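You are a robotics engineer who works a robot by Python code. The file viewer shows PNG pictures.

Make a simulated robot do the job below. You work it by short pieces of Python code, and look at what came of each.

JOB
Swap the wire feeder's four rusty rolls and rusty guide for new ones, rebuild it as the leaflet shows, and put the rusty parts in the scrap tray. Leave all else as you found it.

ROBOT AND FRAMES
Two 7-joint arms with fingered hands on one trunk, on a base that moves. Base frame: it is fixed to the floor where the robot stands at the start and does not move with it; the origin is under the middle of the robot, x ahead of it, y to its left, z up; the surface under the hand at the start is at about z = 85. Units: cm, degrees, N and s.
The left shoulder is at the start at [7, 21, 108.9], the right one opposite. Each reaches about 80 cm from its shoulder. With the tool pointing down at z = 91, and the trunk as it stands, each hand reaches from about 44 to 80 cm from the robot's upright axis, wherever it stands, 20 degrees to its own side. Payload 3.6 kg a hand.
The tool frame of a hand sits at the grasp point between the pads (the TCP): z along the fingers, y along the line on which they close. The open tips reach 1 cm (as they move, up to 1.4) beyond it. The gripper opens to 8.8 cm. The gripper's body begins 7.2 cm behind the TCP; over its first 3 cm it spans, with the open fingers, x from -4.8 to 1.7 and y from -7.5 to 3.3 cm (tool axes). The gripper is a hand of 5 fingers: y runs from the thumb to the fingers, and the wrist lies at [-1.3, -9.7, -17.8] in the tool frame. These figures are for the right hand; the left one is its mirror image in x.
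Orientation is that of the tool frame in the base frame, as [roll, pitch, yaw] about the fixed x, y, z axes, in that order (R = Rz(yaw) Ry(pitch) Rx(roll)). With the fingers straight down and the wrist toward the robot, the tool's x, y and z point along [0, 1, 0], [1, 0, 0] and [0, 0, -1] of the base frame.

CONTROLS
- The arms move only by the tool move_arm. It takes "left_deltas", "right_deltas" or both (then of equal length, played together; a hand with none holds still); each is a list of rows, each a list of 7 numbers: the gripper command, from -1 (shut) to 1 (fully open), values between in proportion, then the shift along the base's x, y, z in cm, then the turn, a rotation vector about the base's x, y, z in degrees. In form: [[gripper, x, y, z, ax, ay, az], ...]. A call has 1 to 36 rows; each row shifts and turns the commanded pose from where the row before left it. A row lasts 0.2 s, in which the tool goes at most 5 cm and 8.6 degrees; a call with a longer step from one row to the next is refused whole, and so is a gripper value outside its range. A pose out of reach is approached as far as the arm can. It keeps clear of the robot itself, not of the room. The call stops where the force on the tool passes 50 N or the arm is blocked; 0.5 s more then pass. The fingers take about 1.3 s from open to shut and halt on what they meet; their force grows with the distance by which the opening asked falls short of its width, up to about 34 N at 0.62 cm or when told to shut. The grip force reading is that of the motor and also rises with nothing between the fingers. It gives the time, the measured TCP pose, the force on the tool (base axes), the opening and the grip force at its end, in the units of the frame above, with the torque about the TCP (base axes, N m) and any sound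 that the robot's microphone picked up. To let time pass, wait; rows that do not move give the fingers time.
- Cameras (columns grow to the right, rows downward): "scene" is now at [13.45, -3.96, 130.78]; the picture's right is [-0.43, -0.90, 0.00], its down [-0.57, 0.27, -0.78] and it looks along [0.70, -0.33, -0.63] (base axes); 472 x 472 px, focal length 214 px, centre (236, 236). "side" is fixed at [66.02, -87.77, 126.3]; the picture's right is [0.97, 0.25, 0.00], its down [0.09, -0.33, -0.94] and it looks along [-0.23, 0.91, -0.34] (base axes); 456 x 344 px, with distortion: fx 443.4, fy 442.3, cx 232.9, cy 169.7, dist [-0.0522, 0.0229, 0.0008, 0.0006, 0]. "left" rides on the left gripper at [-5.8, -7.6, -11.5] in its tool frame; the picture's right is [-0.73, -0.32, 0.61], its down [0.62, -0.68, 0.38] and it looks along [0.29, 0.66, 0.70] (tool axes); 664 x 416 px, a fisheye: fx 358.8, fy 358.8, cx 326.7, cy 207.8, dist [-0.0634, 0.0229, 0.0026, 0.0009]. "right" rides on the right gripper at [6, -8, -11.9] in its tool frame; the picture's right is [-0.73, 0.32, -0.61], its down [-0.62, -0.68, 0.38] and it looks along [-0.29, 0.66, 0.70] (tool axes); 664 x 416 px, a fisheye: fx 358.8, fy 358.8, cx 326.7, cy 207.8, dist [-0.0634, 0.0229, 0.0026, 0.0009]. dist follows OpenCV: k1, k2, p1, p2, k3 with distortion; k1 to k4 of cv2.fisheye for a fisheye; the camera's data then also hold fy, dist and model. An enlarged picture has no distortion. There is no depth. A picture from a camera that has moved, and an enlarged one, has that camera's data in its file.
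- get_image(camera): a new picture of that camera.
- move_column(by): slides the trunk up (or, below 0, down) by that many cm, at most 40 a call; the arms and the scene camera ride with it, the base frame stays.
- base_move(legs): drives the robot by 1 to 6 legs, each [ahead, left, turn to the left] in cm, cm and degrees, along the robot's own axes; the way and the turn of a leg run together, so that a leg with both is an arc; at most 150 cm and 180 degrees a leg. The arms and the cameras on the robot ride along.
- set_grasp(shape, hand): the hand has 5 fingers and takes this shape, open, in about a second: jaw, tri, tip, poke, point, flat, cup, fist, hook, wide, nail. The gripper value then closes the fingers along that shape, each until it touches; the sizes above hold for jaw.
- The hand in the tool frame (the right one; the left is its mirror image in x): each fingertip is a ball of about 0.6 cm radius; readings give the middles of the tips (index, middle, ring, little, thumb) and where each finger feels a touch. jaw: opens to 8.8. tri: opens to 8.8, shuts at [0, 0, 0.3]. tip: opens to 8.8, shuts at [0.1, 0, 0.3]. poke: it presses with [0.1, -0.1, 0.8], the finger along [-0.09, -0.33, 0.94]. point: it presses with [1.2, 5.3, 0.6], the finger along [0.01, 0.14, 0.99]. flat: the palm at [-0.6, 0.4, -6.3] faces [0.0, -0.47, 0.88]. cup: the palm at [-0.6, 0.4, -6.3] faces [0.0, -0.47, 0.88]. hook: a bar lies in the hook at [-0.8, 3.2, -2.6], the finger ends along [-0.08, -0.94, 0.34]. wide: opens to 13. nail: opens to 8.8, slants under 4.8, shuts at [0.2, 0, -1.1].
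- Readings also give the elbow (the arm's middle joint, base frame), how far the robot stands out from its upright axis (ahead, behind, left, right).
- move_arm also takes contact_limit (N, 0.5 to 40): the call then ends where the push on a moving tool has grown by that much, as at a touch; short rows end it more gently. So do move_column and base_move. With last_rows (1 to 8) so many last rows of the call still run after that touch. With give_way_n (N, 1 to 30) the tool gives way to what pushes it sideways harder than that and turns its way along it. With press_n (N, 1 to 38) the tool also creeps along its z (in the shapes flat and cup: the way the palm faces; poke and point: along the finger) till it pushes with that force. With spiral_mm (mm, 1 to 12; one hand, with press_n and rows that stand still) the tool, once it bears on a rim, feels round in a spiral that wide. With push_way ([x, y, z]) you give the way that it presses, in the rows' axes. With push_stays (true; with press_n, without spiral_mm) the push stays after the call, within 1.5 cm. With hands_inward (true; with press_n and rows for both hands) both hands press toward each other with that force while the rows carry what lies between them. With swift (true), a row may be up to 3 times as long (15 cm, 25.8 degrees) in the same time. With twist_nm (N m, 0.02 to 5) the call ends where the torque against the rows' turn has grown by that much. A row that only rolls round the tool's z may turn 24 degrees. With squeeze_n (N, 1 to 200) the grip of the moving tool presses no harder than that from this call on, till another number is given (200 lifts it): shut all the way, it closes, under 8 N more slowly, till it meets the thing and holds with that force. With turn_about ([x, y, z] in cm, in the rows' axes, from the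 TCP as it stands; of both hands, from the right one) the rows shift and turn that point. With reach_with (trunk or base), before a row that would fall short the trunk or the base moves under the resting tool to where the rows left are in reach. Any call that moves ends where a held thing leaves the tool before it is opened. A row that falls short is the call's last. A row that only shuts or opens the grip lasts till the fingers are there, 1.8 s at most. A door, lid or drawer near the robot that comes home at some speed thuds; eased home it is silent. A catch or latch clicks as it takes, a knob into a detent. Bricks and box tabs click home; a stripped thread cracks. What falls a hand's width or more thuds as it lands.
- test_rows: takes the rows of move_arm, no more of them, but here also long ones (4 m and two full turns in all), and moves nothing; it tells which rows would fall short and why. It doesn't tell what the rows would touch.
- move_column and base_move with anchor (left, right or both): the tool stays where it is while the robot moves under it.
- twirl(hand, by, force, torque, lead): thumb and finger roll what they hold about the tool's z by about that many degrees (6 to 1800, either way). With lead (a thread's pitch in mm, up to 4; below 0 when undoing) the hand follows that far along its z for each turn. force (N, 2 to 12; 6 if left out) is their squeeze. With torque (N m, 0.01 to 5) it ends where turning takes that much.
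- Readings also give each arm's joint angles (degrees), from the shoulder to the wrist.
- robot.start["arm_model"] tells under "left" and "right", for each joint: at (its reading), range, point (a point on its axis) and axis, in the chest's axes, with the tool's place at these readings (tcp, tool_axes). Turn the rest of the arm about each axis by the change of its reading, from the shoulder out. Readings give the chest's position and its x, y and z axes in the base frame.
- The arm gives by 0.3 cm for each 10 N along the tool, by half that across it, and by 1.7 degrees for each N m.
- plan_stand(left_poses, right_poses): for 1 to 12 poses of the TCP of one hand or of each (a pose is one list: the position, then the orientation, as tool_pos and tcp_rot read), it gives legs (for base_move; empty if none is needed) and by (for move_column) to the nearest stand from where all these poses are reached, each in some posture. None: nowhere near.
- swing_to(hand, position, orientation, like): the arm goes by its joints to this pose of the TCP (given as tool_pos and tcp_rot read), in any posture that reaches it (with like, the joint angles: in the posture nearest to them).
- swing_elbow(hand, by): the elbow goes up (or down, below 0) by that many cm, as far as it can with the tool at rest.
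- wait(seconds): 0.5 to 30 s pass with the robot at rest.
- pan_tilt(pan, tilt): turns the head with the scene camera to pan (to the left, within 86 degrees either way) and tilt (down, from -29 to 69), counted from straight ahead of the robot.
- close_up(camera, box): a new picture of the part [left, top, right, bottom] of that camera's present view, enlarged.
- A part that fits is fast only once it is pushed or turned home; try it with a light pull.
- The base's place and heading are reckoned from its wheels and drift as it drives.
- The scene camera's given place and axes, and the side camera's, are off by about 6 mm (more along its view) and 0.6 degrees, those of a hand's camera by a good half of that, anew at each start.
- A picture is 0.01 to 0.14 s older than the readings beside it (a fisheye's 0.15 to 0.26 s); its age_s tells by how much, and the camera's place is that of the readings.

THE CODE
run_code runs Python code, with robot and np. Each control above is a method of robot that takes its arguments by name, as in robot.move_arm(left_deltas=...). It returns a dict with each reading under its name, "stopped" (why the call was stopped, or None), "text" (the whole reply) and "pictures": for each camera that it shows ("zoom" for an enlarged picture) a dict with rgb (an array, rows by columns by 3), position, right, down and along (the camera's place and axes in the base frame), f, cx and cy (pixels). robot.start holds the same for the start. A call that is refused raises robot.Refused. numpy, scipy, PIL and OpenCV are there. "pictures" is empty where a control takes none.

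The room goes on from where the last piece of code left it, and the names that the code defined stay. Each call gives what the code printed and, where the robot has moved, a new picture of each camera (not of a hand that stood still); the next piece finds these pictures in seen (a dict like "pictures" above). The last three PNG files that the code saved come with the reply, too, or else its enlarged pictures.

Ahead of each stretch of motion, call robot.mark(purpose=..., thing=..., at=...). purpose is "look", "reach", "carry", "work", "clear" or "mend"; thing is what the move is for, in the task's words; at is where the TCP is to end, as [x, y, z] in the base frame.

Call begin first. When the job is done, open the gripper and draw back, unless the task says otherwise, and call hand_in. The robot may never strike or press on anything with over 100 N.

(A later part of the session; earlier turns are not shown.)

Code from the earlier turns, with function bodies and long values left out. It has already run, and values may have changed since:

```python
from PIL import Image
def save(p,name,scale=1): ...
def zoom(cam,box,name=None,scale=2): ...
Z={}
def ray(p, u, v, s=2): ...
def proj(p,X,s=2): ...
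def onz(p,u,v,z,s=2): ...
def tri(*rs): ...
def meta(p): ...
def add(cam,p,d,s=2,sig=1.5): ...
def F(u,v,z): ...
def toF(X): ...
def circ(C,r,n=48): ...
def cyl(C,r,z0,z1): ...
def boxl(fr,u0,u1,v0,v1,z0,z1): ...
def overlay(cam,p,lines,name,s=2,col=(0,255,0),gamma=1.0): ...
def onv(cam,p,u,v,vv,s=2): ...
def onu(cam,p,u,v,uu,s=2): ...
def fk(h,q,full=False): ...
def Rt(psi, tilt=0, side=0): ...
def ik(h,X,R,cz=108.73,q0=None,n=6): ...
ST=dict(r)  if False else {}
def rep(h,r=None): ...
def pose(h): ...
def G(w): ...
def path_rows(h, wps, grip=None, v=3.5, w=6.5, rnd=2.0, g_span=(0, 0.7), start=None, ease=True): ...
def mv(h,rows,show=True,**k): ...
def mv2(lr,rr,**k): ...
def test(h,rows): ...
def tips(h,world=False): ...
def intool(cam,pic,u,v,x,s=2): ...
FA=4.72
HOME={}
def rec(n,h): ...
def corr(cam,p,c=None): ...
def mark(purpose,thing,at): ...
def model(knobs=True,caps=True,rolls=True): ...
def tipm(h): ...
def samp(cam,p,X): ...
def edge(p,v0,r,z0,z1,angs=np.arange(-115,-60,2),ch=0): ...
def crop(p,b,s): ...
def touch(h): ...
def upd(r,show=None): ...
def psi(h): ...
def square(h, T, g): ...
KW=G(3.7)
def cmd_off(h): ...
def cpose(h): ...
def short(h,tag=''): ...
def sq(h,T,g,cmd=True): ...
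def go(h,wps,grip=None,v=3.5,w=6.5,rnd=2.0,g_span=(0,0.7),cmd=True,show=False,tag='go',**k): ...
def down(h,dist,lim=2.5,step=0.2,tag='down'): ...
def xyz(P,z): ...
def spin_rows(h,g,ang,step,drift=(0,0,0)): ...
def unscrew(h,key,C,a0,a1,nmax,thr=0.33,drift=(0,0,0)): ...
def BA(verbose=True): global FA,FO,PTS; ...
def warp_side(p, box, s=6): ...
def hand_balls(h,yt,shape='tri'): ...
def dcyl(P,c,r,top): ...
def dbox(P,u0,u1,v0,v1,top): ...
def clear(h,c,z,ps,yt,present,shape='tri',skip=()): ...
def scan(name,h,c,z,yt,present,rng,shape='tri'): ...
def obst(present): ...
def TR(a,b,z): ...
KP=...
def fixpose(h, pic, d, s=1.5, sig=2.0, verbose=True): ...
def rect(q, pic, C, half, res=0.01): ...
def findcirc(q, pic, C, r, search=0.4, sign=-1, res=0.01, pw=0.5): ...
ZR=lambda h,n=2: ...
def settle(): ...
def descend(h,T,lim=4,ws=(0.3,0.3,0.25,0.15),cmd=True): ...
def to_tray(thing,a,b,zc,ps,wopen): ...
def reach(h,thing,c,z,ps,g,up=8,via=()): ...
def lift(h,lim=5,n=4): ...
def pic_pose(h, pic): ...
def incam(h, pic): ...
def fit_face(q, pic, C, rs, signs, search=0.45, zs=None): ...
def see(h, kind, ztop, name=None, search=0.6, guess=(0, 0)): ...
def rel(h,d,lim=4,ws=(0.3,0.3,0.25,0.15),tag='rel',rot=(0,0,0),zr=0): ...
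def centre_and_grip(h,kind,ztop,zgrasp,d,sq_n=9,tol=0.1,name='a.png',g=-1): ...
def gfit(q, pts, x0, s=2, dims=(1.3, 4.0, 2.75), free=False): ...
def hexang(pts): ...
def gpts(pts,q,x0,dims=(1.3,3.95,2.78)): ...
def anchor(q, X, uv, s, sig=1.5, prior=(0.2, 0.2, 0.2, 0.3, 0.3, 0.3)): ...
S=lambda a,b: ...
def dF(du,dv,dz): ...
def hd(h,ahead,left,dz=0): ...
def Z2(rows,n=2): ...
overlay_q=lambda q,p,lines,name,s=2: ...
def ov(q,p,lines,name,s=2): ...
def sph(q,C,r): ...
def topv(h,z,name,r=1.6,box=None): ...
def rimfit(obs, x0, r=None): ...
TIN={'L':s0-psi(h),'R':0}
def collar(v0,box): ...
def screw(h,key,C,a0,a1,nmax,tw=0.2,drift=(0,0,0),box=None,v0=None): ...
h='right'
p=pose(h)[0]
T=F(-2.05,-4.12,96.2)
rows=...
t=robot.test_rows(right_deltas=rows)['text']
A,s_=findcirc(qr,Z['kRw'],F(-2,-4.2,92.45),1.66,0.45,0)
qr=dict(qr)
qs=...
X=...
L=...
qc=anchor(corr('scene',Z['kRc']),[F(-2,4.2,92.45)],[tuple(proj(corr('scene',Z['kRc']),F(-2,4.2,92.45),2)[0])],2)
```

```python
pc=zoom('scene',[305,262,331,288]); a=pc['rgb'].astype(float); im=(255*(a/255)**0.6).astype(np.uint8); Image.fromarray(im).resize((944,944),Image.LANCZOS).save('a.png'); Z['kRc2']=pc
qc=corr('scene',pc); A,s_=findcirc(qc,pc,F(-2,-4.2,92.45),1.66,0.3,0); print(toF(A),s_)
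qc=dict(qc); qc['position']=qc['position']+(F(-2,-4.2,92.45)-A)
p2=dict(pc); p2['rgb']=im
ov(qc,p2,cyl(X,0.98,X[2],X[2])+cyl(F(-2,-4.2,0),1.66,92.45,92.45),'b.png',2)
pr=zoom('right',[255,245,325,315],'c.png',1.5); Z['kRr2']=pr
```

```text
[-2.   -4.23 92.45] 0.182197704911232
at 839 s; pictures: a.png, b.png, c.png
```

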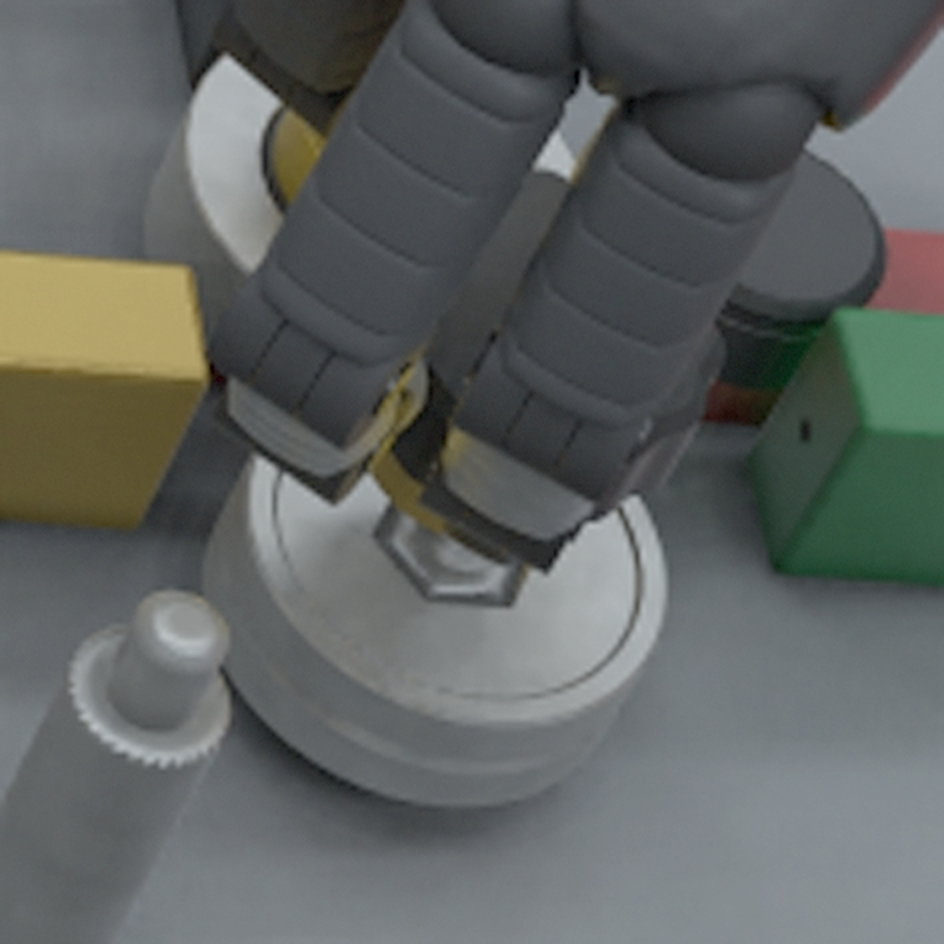

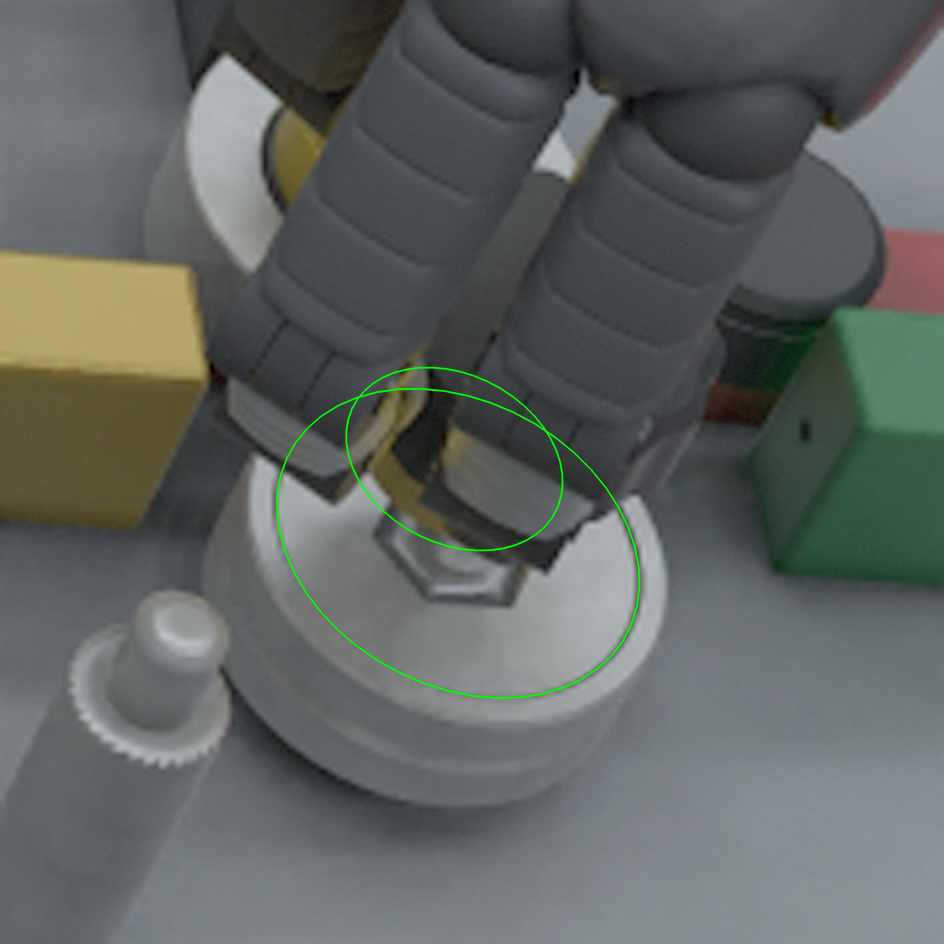

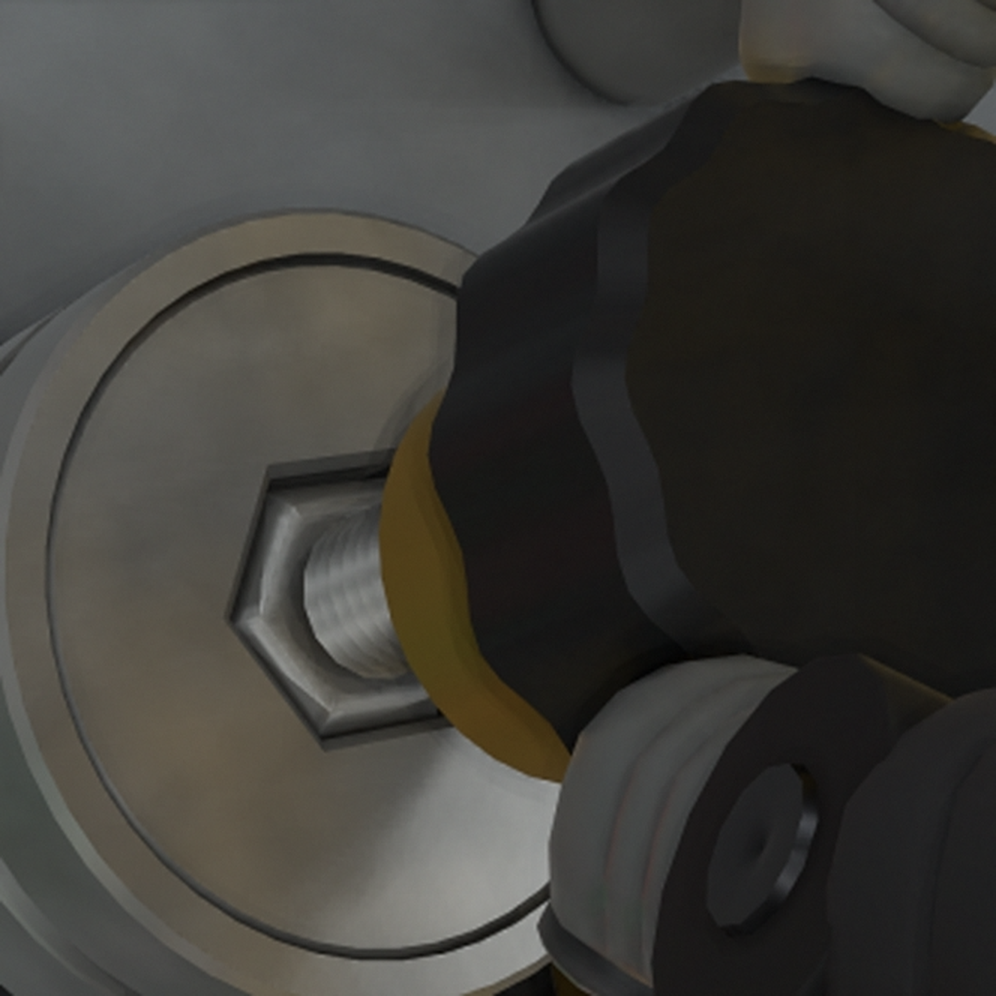

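```python
q2=corr('right',pr); A,s_=findcirc(q2,pr,F(-2.24,-4.12,92.45),1.66,0.3,0); print(toF(A),s_)
q2=dict(q2); q2['position']=q2['position']+(F(-2,-4.2,92.45)-A)
A,s_=findcirc(qs,Z['kRs'],F(-2,-4.2,92.45),1.66,0.3,0); print(toF(A),s_)
qs2=dict(qs); qs2['position']=qs['position']+(F(-2,-4.2,92.45)-A)
obs=[(q2,1.5,[(400,450),(381,510),(384,575),(405,655),(450,724),(500,762),(555,781)]),(qs2,2,[(349,325),(372,343),(421,350),(475,342),(494,326)]),(qc,2,[(372,468),(391,501),(420,524),(445,535)])]
X=rimfit(obs,F(-1.85,-4.1,93.7),r=0.99); X_=rimfit(obs,F(-1.85,-4.1,93.7))
for o in ((0,1),(0,2),(1,2)): rimfit([obs[i] for i in o],X,r=0.99)
```

```text
[-2.23 -4.13 92.45] 0.34517553448677063
[-1.98 -4.3  92.45] 0.27696356177330017
  rim [-1.82 -3.94 93.73] [] rms 0.021
  rim [-1.82 -3.94 93.71] [0.97] rms 0.019
  rim [-1.83 -3.89 93.68] [] rms 0.010
  rim [-1.82 -3.94 93.75] [] rms 0.016
  rim [-1.83 -3.98 93.72] [] rms 0.013
at 839 s; pictures: none, as the robot has not moved
```

```python
h='right'; d=dF(-0.18,-0.26,0)
mv(h,[[-1,float(d[0]),float(d[1]),0,0,0,0]]+[[-1,0,0,-0.15,0,0,0]]*8,contact_limit=3,show=False); short(h,'on stud'); assert ST['stopped']
z0=pose(h)[0][2]; print(toF(cpose(h)[0]))
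Z['kR1s']=zoom('side',[210,180,280,232],'a.png',2)
assert z0<95.65
mark('work','right knob',F(-2,-4.2,94.72))
s0=psi(h)
mv(h,spin_rows(h,-1,-132,13,dF(0.15,0.2,0)),press_n=3,push_way=[0,0,-1],twist_nm=0.2,show=False); short(h,'turn'); touch(h)
TIN['R']=s0-psi(h); print(TIN,toF(cpose(h)[0]))
Z['kR2s']=zoom('side',[210,180,280,232],'c.png',2)
```

```text
on stud t=841.3 F[-2.19 -4.26 95.31] psi 139.2 rp [179.9, 0.0] f [-0.6, 1.7, -0.3] tq [0.03, -0.01, 0.03] w 2.22 gf 11.7 stop stopped in row 8 (right hand): the force on the tool changed by as much as was asked; the commanded pose now lies on the row's line, as far along as the tool got
[-2.19 -4.38 95.49]
turn t=844.4 F[-2.1  -4.21 95.4 ] psi 6.9 rp [179.9, 0.0] f [-1.9, -4.0, 4.4] tq [0.01, 0.06, 0.06] w 2.17 gf 12.3 stop None
tips [[0.81, 1.67, 0.29], [-0.69, 1.78, 0.31], [-0.08, -2.03, 0.26]] touch [[0.5, 1.45, 0.27], [-0.54, 1.41, 0.24], None, None, [0.04, -1.61, 0.29]]
{'L': np.float64(1543.8973819691741), 'R': np.float64(132.29999999999998)} [-2.01 -4.22 95.28]
at 844 s; pictures: scene, right, side, a.png, c.png
```

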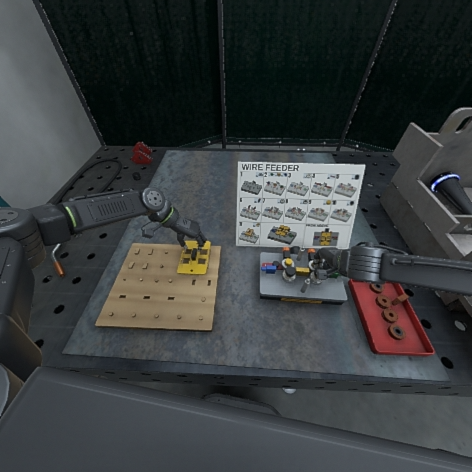

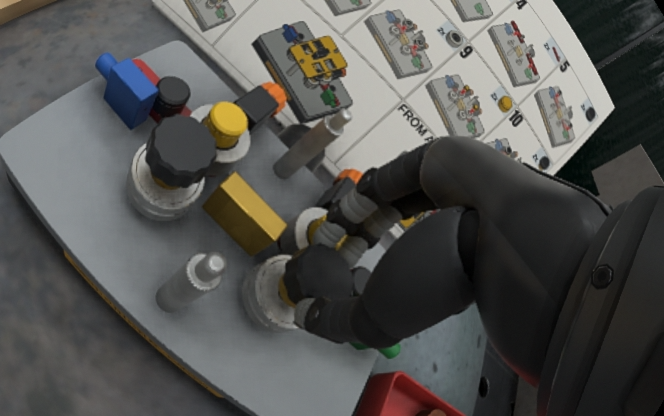

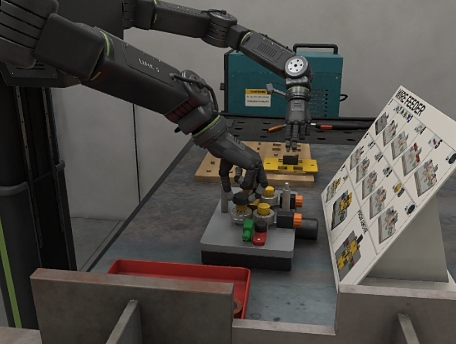

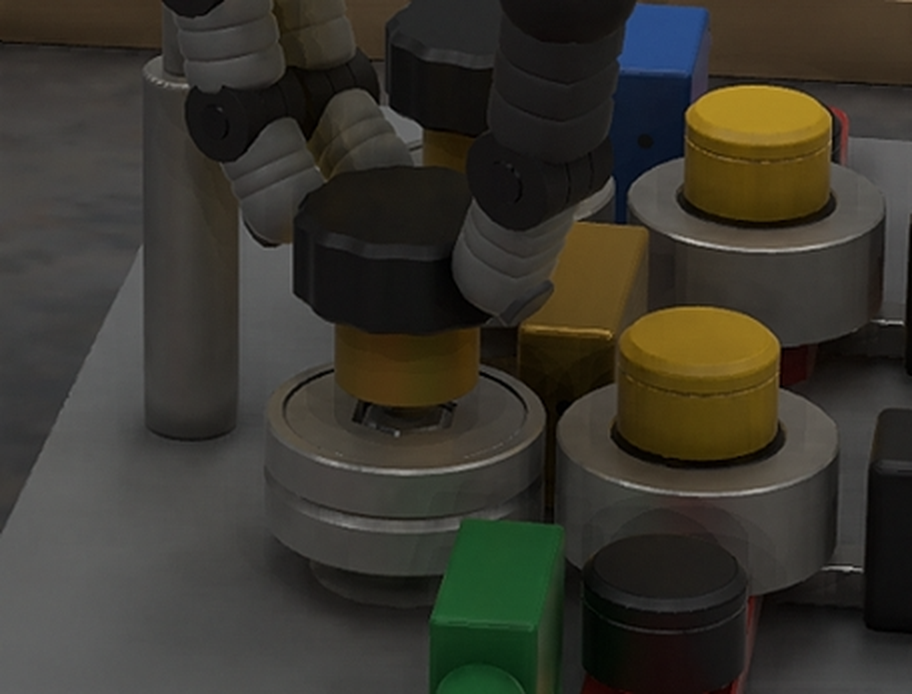

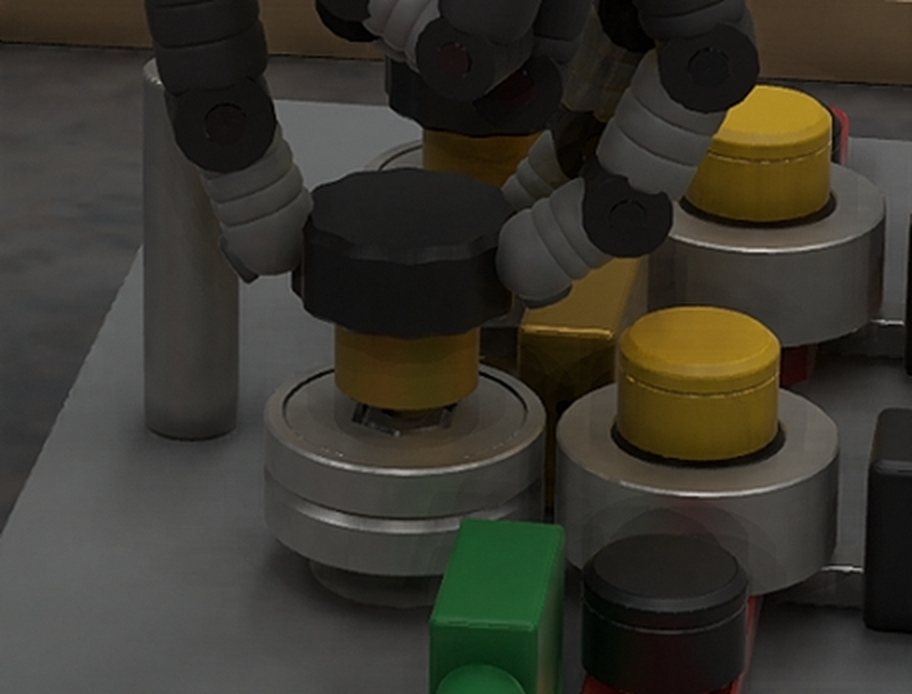

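```python
def screw(h,key,C,a0,a1,nmax,tw=0.2,drift=(0,0,0),dz=0):
    for i in range(nmax):
        zk=94.72+dz+0.125*max(0,1480-TIN[key])/360
        c=sq(h,F(C[0],C[1],zk),KW)[0]; rows=spin_rows(h,KW,FA+a0-psi(h),18)
        mv(h,[[KW,0,0,0,0,0,0],c]+rows+[[KW,0,0,0,0,0,0],[-1,0,0,0,0,0,0]],squeeze_n=12,show=False); short(h,'grip')
        s0=psi(h)
        if ST['stopped'] or not 1.7<ST[h+'_width']<2.9: print('odd grip'); return False
        mv(h,spin_rows(h,-1,a1-a0,13,drift),press_n=2.5,push_way=[0,0,-1],twist_nm=tw,show=False); short(h,'turn')
        TIN[key]+=(s0-psi(h)+180)%360-180; print('   total',round(TIN[key]))
        if ST['stopped']: return True
    return False
screw('right','R',(-2.13,-4.3),139,6,4,drift=dF(0.07,0.03,0),dz=0.15)
Z['kR3s']=zoom('side',[210,180,280,232],'c.png',2)
```

```text
grip t=850.8 F[-2.1  -4.22 95.37] psi 139.0 rp [179.9, -0.1] f [1.7, -1.3, 0.7] tq [-0.03, 0.03, 0.01] w 2.4 gf 12.1 stop None
turn t=853.8 F[-2.09 -4.14 95.12] psi 6.1 rp [-179.9, -0.3] f [-0.7, -2.2, 2.6] tq [0.0, -0.03, 0.05] w 2.28 gf 11.8 stop None
   total 265
grip t=859.4 F[-2.16 -4.17 95.2 ] psi 138.9 rp [179.6, 0.2] f [0.3, 0.2, 1.2] tq [0.02, -0.02, -0.01] w 2.51 gf 12.3 stop None
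turn t=862.4 F[-2.14 -4.33 95.18] psi 6.1 rp [179.8, 0.1] f [-2.8, 0.7, 2.7] tq [0.01, 0.01, 0.03] w 2.41 gf 12.2 stop None
   total 398
grip t=867.6 F[-2.19 -4.33 95.21] psi 139.1 rp [179.9, 0.0] f [-0.1, 0.5, -0.3] tq [-0.04, 0.0, -0.03] w 2.51 gf 12.3 stop None
turn t=870.5 F[-2.11 -4.21 95.09] psi 6.2 rp [-180.0, -0.1] f [-2.7, 2.0, 1.8] tq [0.0, 0.02, 0.02] w 2.51 gf 11.9 stop None
   total 531
grip t=875.4 F[-2.16 -4.27 95.08] psi 138.9 rp [179.6, -0.3] f [-0.8, 0.0, -0.1] tq [0.0, 0.01, 0.02] w 2.68 gf 12.4 stop None
turn t=878.3 F[-2.15 -4.27 95.01] psi 5.9 rp [179.6, -0.5] f [0.3, -2.6, 3.8] tq [0.0, 0.02, 0.01] w 2.54 gf 11.8 stop None
   total 664
at 878 s; pictures: scene, right, side, c.png
```

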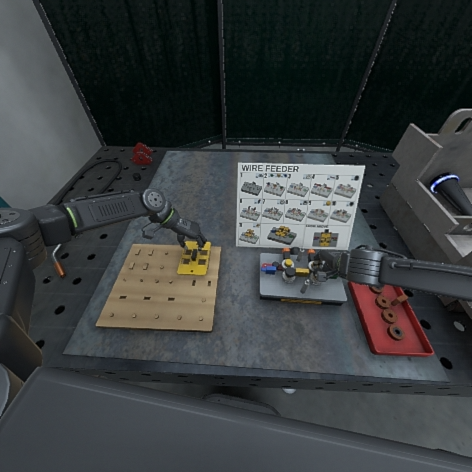

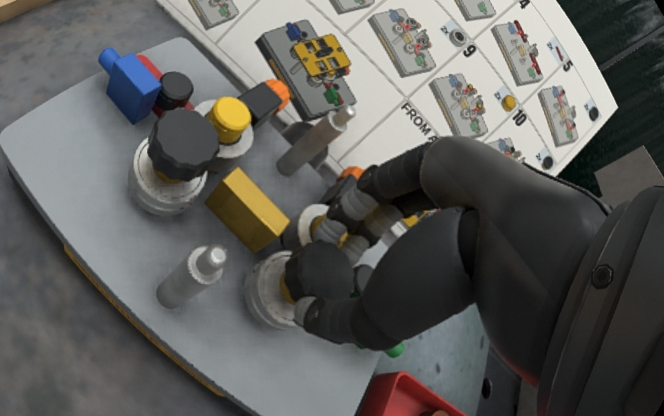

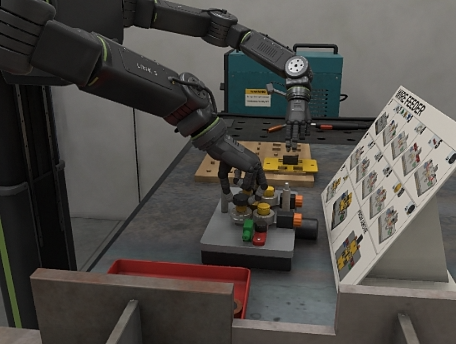

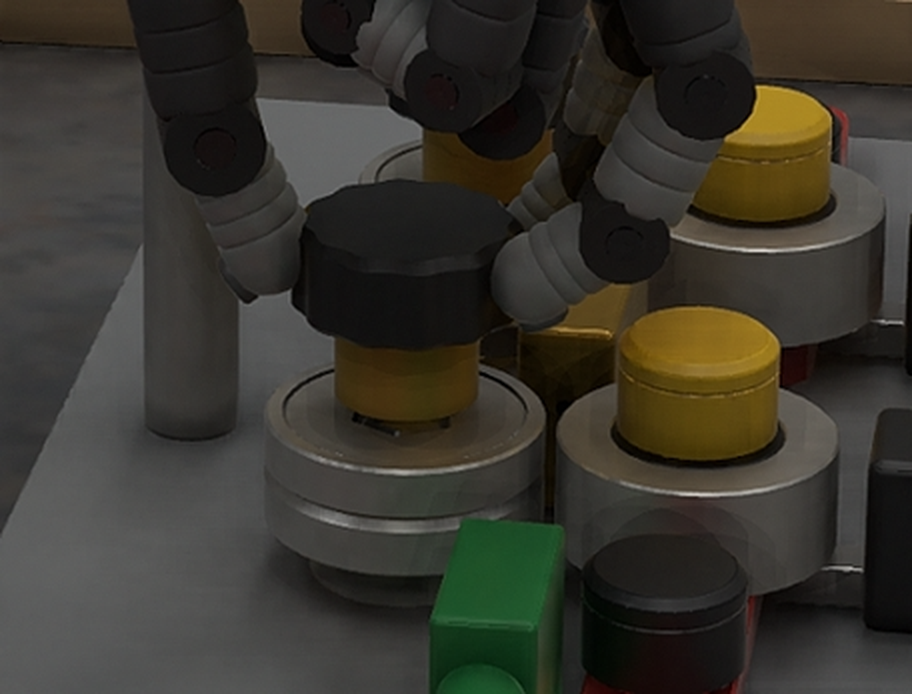

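```python
r=screw('right','R',(-2.13,-4.3),139,6,9,drift=dF(0.04,0.03,0),dz=0.15); print(r)
Z['kR4s']=zoom('side',[210,180,280,232],'c.png',2)
```

```text
grip t=883.1 F[-2.02 -4.32 95.27] psi 138.7 rp [-179.8, -0.3] f [-0.9, 0.8, 0.3] tq [0.0, 0.01, -0.01] w 2.55 gf 8.7 stop None
turn t=886.1 F[-2.27 -4.24 95.05] psi 6.2 rp [-179.7, -0.3] f [-1.6, 2.4, 2.3] tq [-0.01, 0.01, 0.01] w 2.45 gf 11.7 stop None
   total 796
grip t=891.0 F[-2.33 -4.16 95.01] psi 138.8 rp [179.7, 0.0] f [-1.0, 0.3, -0.1] tq [0.01, 0.0, 0.03] w 2.59 gf 8.4 stop None
turn t=893.3 F[-2.09 -4.31 95.07] psi 48.3 rp [180.0, 0.1] f [0.0, 5.2, 0.2] tq [0.0, -0.02, 0.07] w 2.42 gf 12.1 stop None
   | right hand out of reach, approached as far as the arm can: row 9 (row 9: joint 3 at its end (1 is at the shoulder); short by 0.0 cm and 12.0 degrees)
   total 887
grip t=898.0 F[-2.23 -4.43 95.  ] psi 138.7 rp [179.6, 0.1] f [-1.5, -0.4, 0.4] tq [0.01, -0.01, -0.01] w 2.39 gf 10.0 stop None
turn t=900.4 F[-2.18 -4.12 94.95] psi 49.0 rp [179.7, -0.3] f [-1.1, 3.1, 1.4] tq [0.02, 0.01, 0.04] w 2.42 gf 12.2 stop None
   | right hand out of reach, approached as far as the arm can: row 8 (row 8: joint 3 at its end (1 is at the shoulder); short by 0.0 cm and 1.0 degrees)
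   total 977
grip t=905.0 F[-2.17 -4.34 95.12] psi 139.5 rp [-179.9, 0.1] f [-0.9, 0.1, -0.4] tq [-0.01, 0.06, 0.03] w 2.43 gf 8.4 stop None
turn t=907.9 F[-2.24 -4.23 94.98] psi 6.5 rp [180.0, 0.2] f [0.7, 1.6, 2.2] tq [-0.01, 0.0, 0.05] w 2.45 gf 11.5 stop None
   total 1110
grip t=913.1 F[-2.18 -4.2  95.08] psi 139.0 rp [179.6, -0.1] f [-0.5, 0.5, 0.6] tq [0.0, 0.0, -0.04] w 2.51 gf 11.7 stop None
turn t=915.3 F[-2.   -4.28 94.97] psi 49.5 rp [179.4, -0.1] f [2.0, 0.2, 0.3] tq [-0.01, 0.03, 0.01] w 2.49 gf 12.2 stop None
   | right hand out of reach, approached as far as the arm can: row 8 (row 8: joint 3 at its end (1 is at the shoulder); short by 0.0 cm and 1.0 degrees)
   total 1199
grip t=919.7 F[-2.17 -4.4  94.94] psi 139.0 rp [179.8, 0.3] f [0.3, 0.5, -0.1] tq [0.0, -0.01, 0.01] w 2.49 gf 12.1 stop None
turn t=922.6 F[-2.09 -4.27 94.67] psi 6.1 rp [-179.9, 0.0] f [1.0, 0.9, 3.5] tq [-0.02, 0.01, 0.0] w 2.38 gf 11.7 stop None
   total 1332
grip t=927.7 F[-2.16 -4.27 94.96] psi 138.8 rp [179.5, 0.3] f [-1.1, 0.7, 0.0] tq [-0.02, 0.0, -0.04] w 2.52 gf 9.0 stop None
turn t=930.2 F[-2.16 -4.41 94.85] psi 50.2 rp [179.8, 0.3] f [-1.6, 2.0, 1.3] tq [0.0, 0.0, 0.02] w 2.35 gf 12.3 stop None
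   | right hand out of reach, approached as far as the arm can: row 8 (row 8: joint 3 at its end (1 is at the shoulder); short by 0.0 cm and 2.0 degrees)
   total 1421
grip t=934.8 F[-2.02 -4.18 94.95] psi 138.7 rp [179.8, 0.1] f [-2.3, 1.0, 0.2] tq [0.0, 0.02, 0.02] w 2.27 gf 12.4 stop None
turn t=938.1 F[-2.1  -4.21 94.88] psi 7.0 rp [179.8, -0.2] f [0.1, -0.2, 2.2] tq [0.01, -0.03, 0.23] w 2.31 gf 11.9 stop stopped in row 12 (right hand): the torque grew by the amount asked; the commanded pose is now the measured one
   total 1552
True
at 938 s; pictures: scene, side, c.png
```

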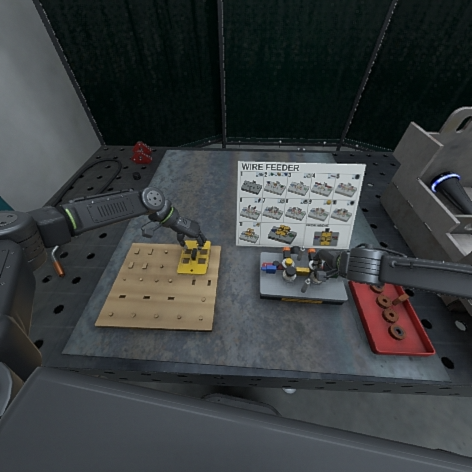

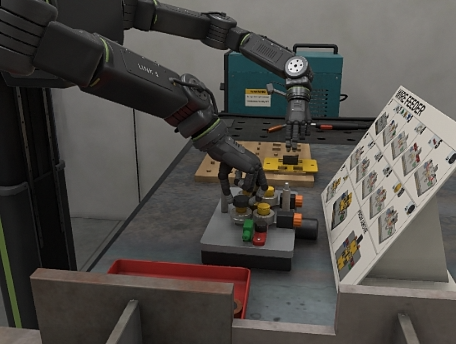

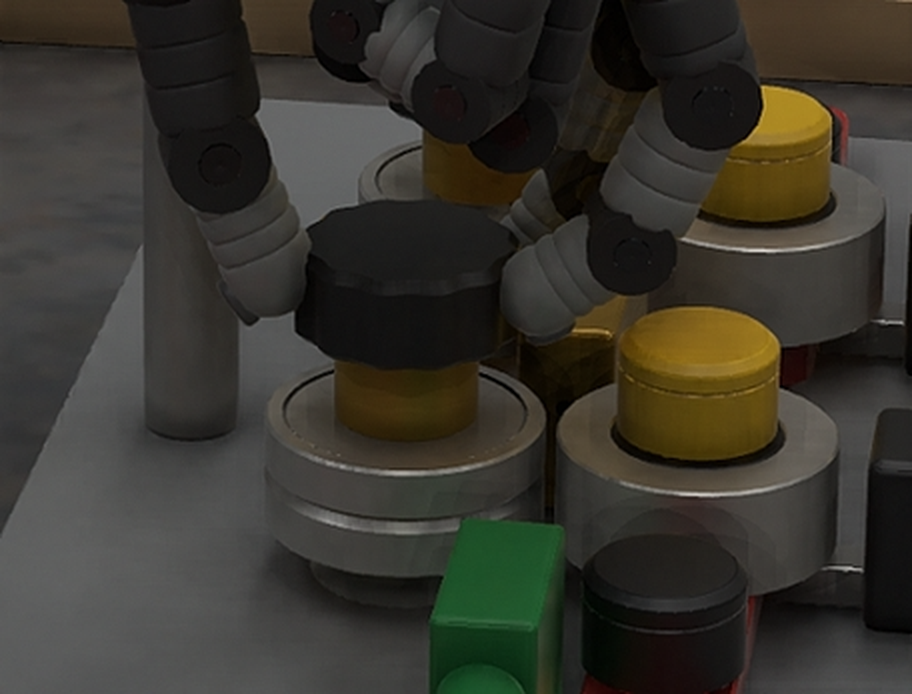

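```python
h='right'; rec('knobRnew',h); p=pose(h)[0]; W=np.array([36,-28,98.0])
mark('clear','right knob',W)
mv(h,[[KW,0,0,0,0,0,0]],show=False); short(h,'open'); touch(h)
rel(h,[0,0,1.8],lim=4,ws=(0.2,0.35,0.45),tag='up'); assert not ST['stopped']
p=pose(h)[0]
rows=path_rows(h,[(xyz(p,99.5),None),(F(-7,-8,99.8),Rt(22)),(W,Rt(36))],1.0,rnd=2.0,start=cpose(h),g_span=(0.4,0.9))
t=robot.test_rows(right_deltas=rows)['text']; assert 'every row' in t,t
mv(h,rows,show=False); short(h,'back')
Z['kR5s']=zoom('side',[215,170,295,230],'c.png',2)
print('knob edges',edge(Z['kR5s'],-4.2,1.5,93.3,94.2),edge(Z['kR5s'],4.2,1.5,93.3,94.2))
h='left'; CP=HOME['cover_park']['p']; mark('reach','yellow cover',CP)
descend(h,CP,ws=(0.25,0.25,0.22,0.18,0.1)); assert not ST['stopped']
settle(); touch(h)
Z['cv0']=zoom(h,[225,140,475,390],'a.png',1.5)
save(Z['cov1'],'b.png',1.5)
```

```text
open t=939.8 F[-2.08 -4.2  94.87] psi 6.7 rp [179.8, 0.1] f [-0.1, 0.7, 0.5] tq [0.01, 0.01, -0.01] w 3.83 gf 0.1 stop None
tips [[0.85, 2.45, 0.37], [-0.71, 2.34, 0.3], [-0.05, -2.51, 0.12]] touch None
up t=941.1 F[-2.14 -4.42 96.43] psi 6.7 rp [179.8, 0.1] f [-0.4, 1.0, -0.1] tq [0.02, 0.0, -0.02] w 3.83 gf 0.1 stop None
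back t=943.3 F[-16.82 -13.76  98.03] psi 31.2 rp [-180.0, 0.1] f [0.9, -0.6, 0.1] tq [0.0, 0.03, 0.01] w 8.18 gf 0.1 stop None
knob edges [93.763] [93.719]
descend t=945.9 F[ 5.1  35.18 89.74] psi -87.2 rp [-179.7, -0.1] f [-0.9, -0.1, -0.2] tq [0.0, 0.0, 0.0] w 2.95 gf 0.0 stop None
tips [[-0.83, 2.13, 0.32], [0.77, 2.16, 0.29], [-0.03, -2.18, 0.35]] touch None
at 946 s; pictures: scene, right, left, side, c.png, a.png, b.png
```

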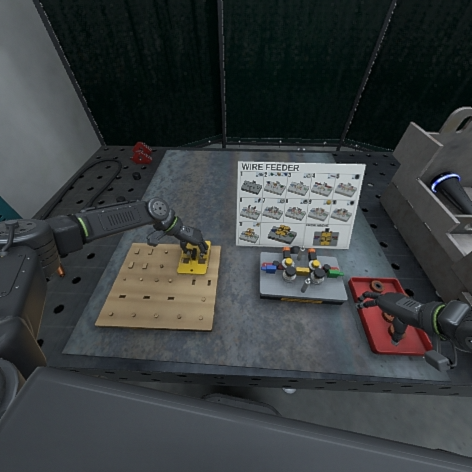

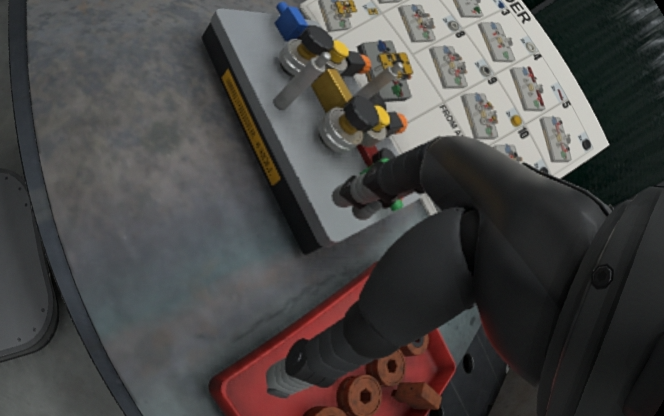

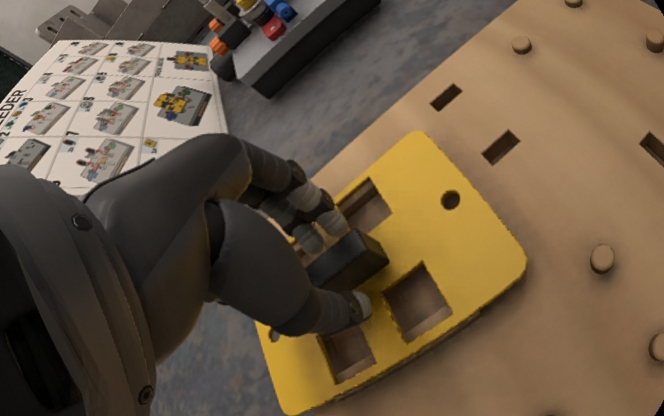

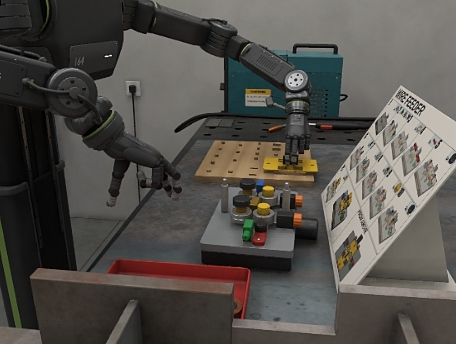

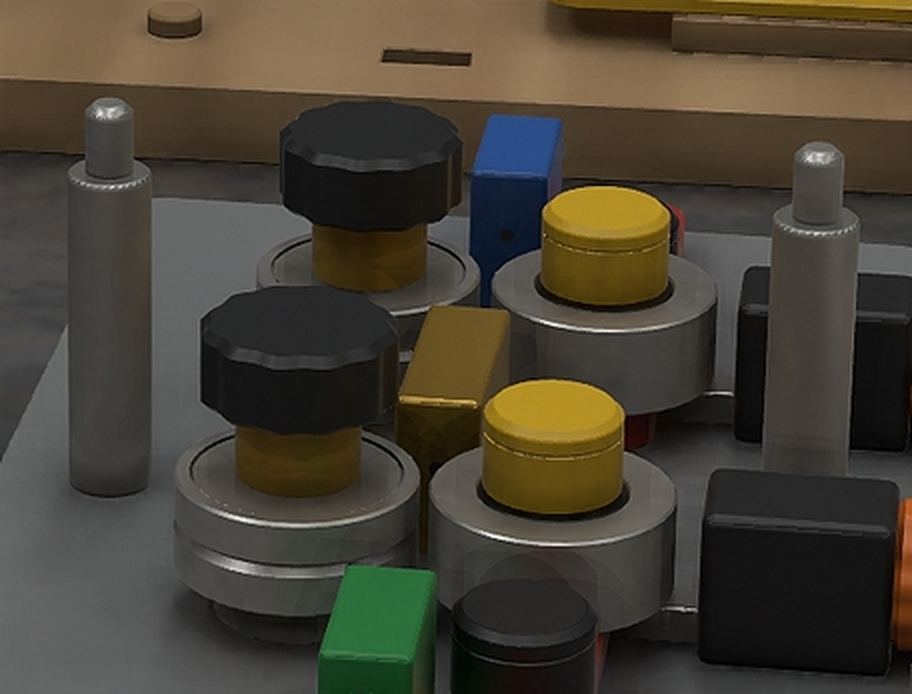

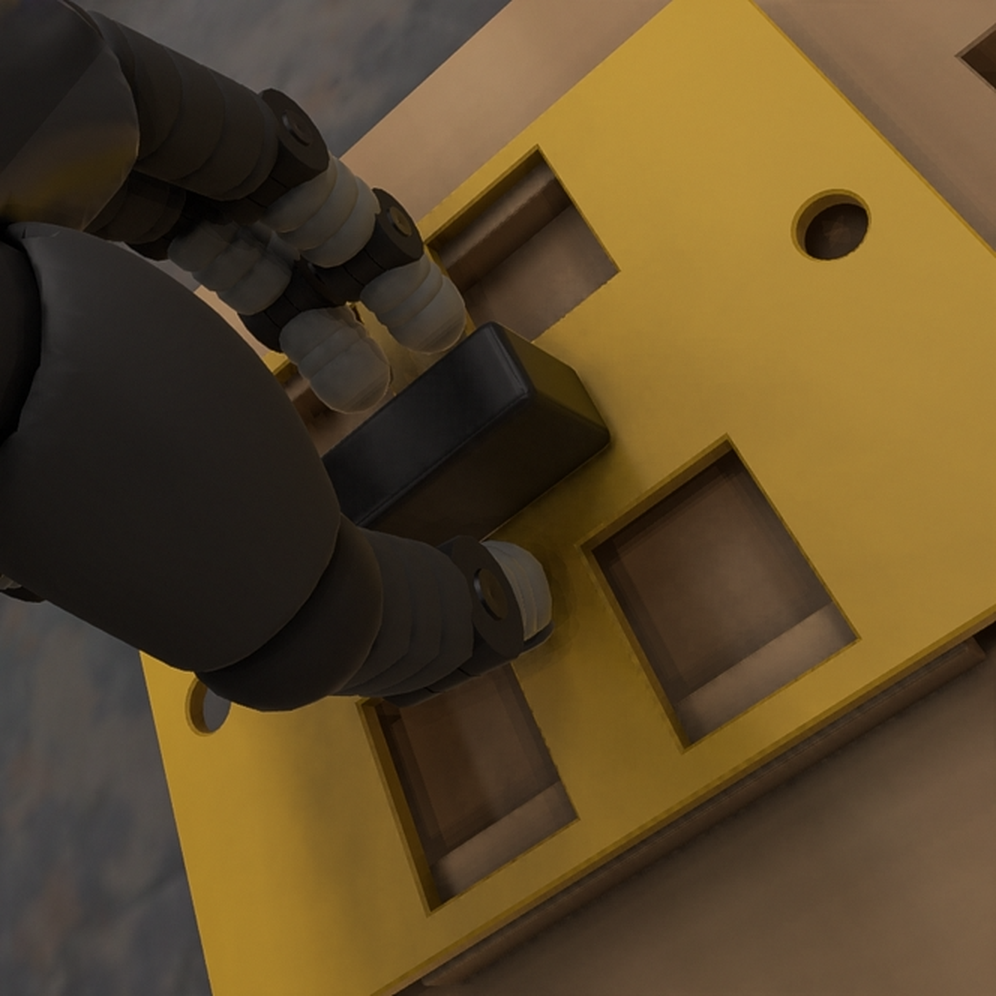

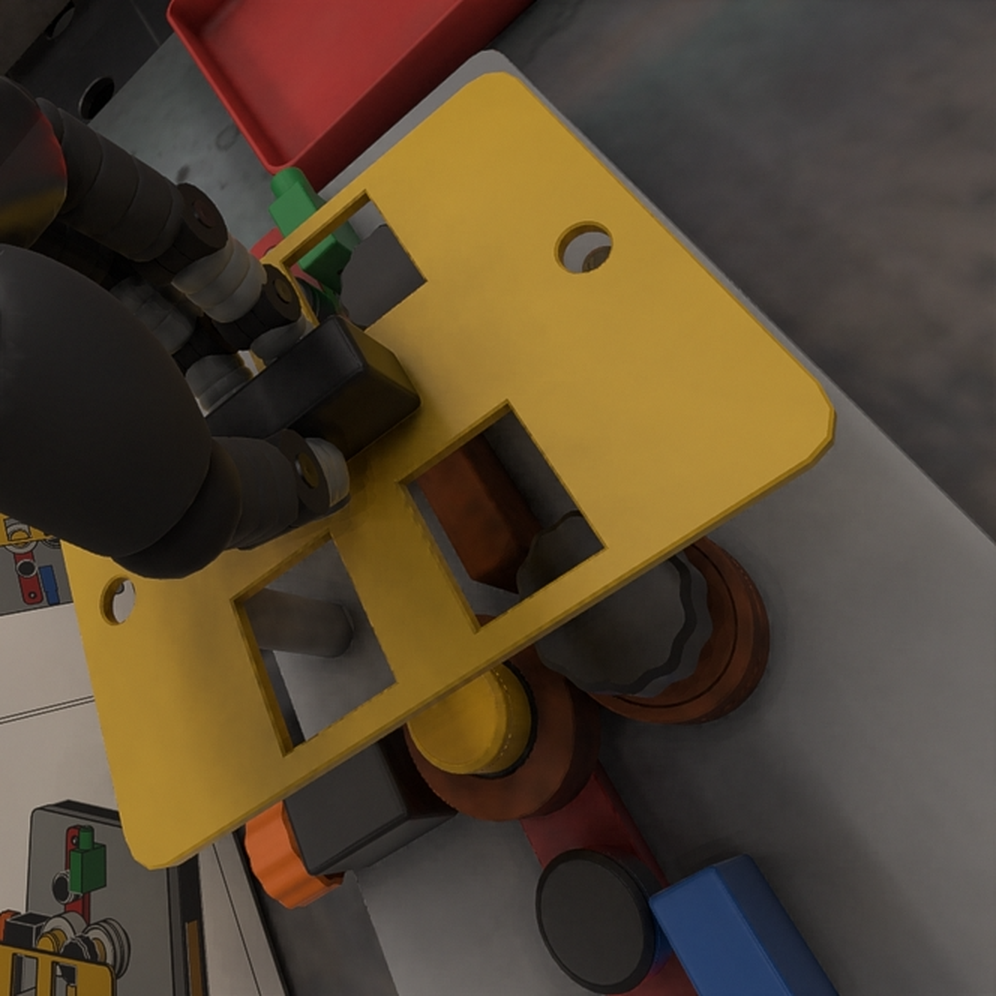

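```python
h='left'
mv(h,[[-1,0,0,0,0,0,0]]*3,squeeze_n=15,show=False); short(h,'grip'); touch(h)
assert sum(t is not None for t in ST['left_touch'])==3 and 0.7<ST['left_width']<1.6
T=HOME['cover']['p']+[0,0.05,1.7]; mark('carry','yellow cover',HOME['cover']['p'])
p=pose(h)[0]
rows=path_rows(h,[(xyz(p,96),None),(np.array([52.3,8,101.5]),Rt(FA-90)),(xyz(T,101.3),None),(T,None)],rnd=2.0,start=cpose(h),v=3.0)
t=robot.test_rows(left_deltas=rows)['text']; assert 'every row' in t,t
mv(h,Z2(rows),show=False); short(h,'above pins'); touch(h)
Z['cvw']=zoom('left',[220,90,546,416],'a.png',2)
Z['cvr']=zoom('right',[290,0,440,150],'b.png',1.5)
Z['cvs']=zoom('side',[210,155,305,227],'c.png',2)
```

```text
grip t=948.2 F[ 5.09 35.17 89.74] psi -87.2 rp [-179.7, 0.0] f [-0.8, -0.4, -0.4] tq [-0.03, 0.02, -0.01] w 0.78 gf 14.8 stop None
tips [[-0.8, 0.68, 0.34], [0.58, 0.86, 0.31], [0.01, -1.37, 0.13]] touch [[-0.79, 0.38, 0.31], [0.54, 0.44, 0.33], None, None, [-0.02, -1.03, 0.2]]
above pins t=953.2 F[ 0.1   0.05 99.1 ] psi -90.2 rp [179.9, 0.0] f [-0.3, -0.6, -1.8] tq [-0.01, -0.01, -0.02] w 0.66 gf 14.2 stop None
tips [[-0.52, 0.81, 0.37], [0.79, 0.88, 0.49], [0.04, -1.23, 0.19]] touch [[-0.5, 0.47, 0.34], [0.79, 0.48, 0.4], None, None, [0.13, -0.87, 0.15]]
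at 953 s; pictures: scene, left, side, a.png, b.png, c.png
```

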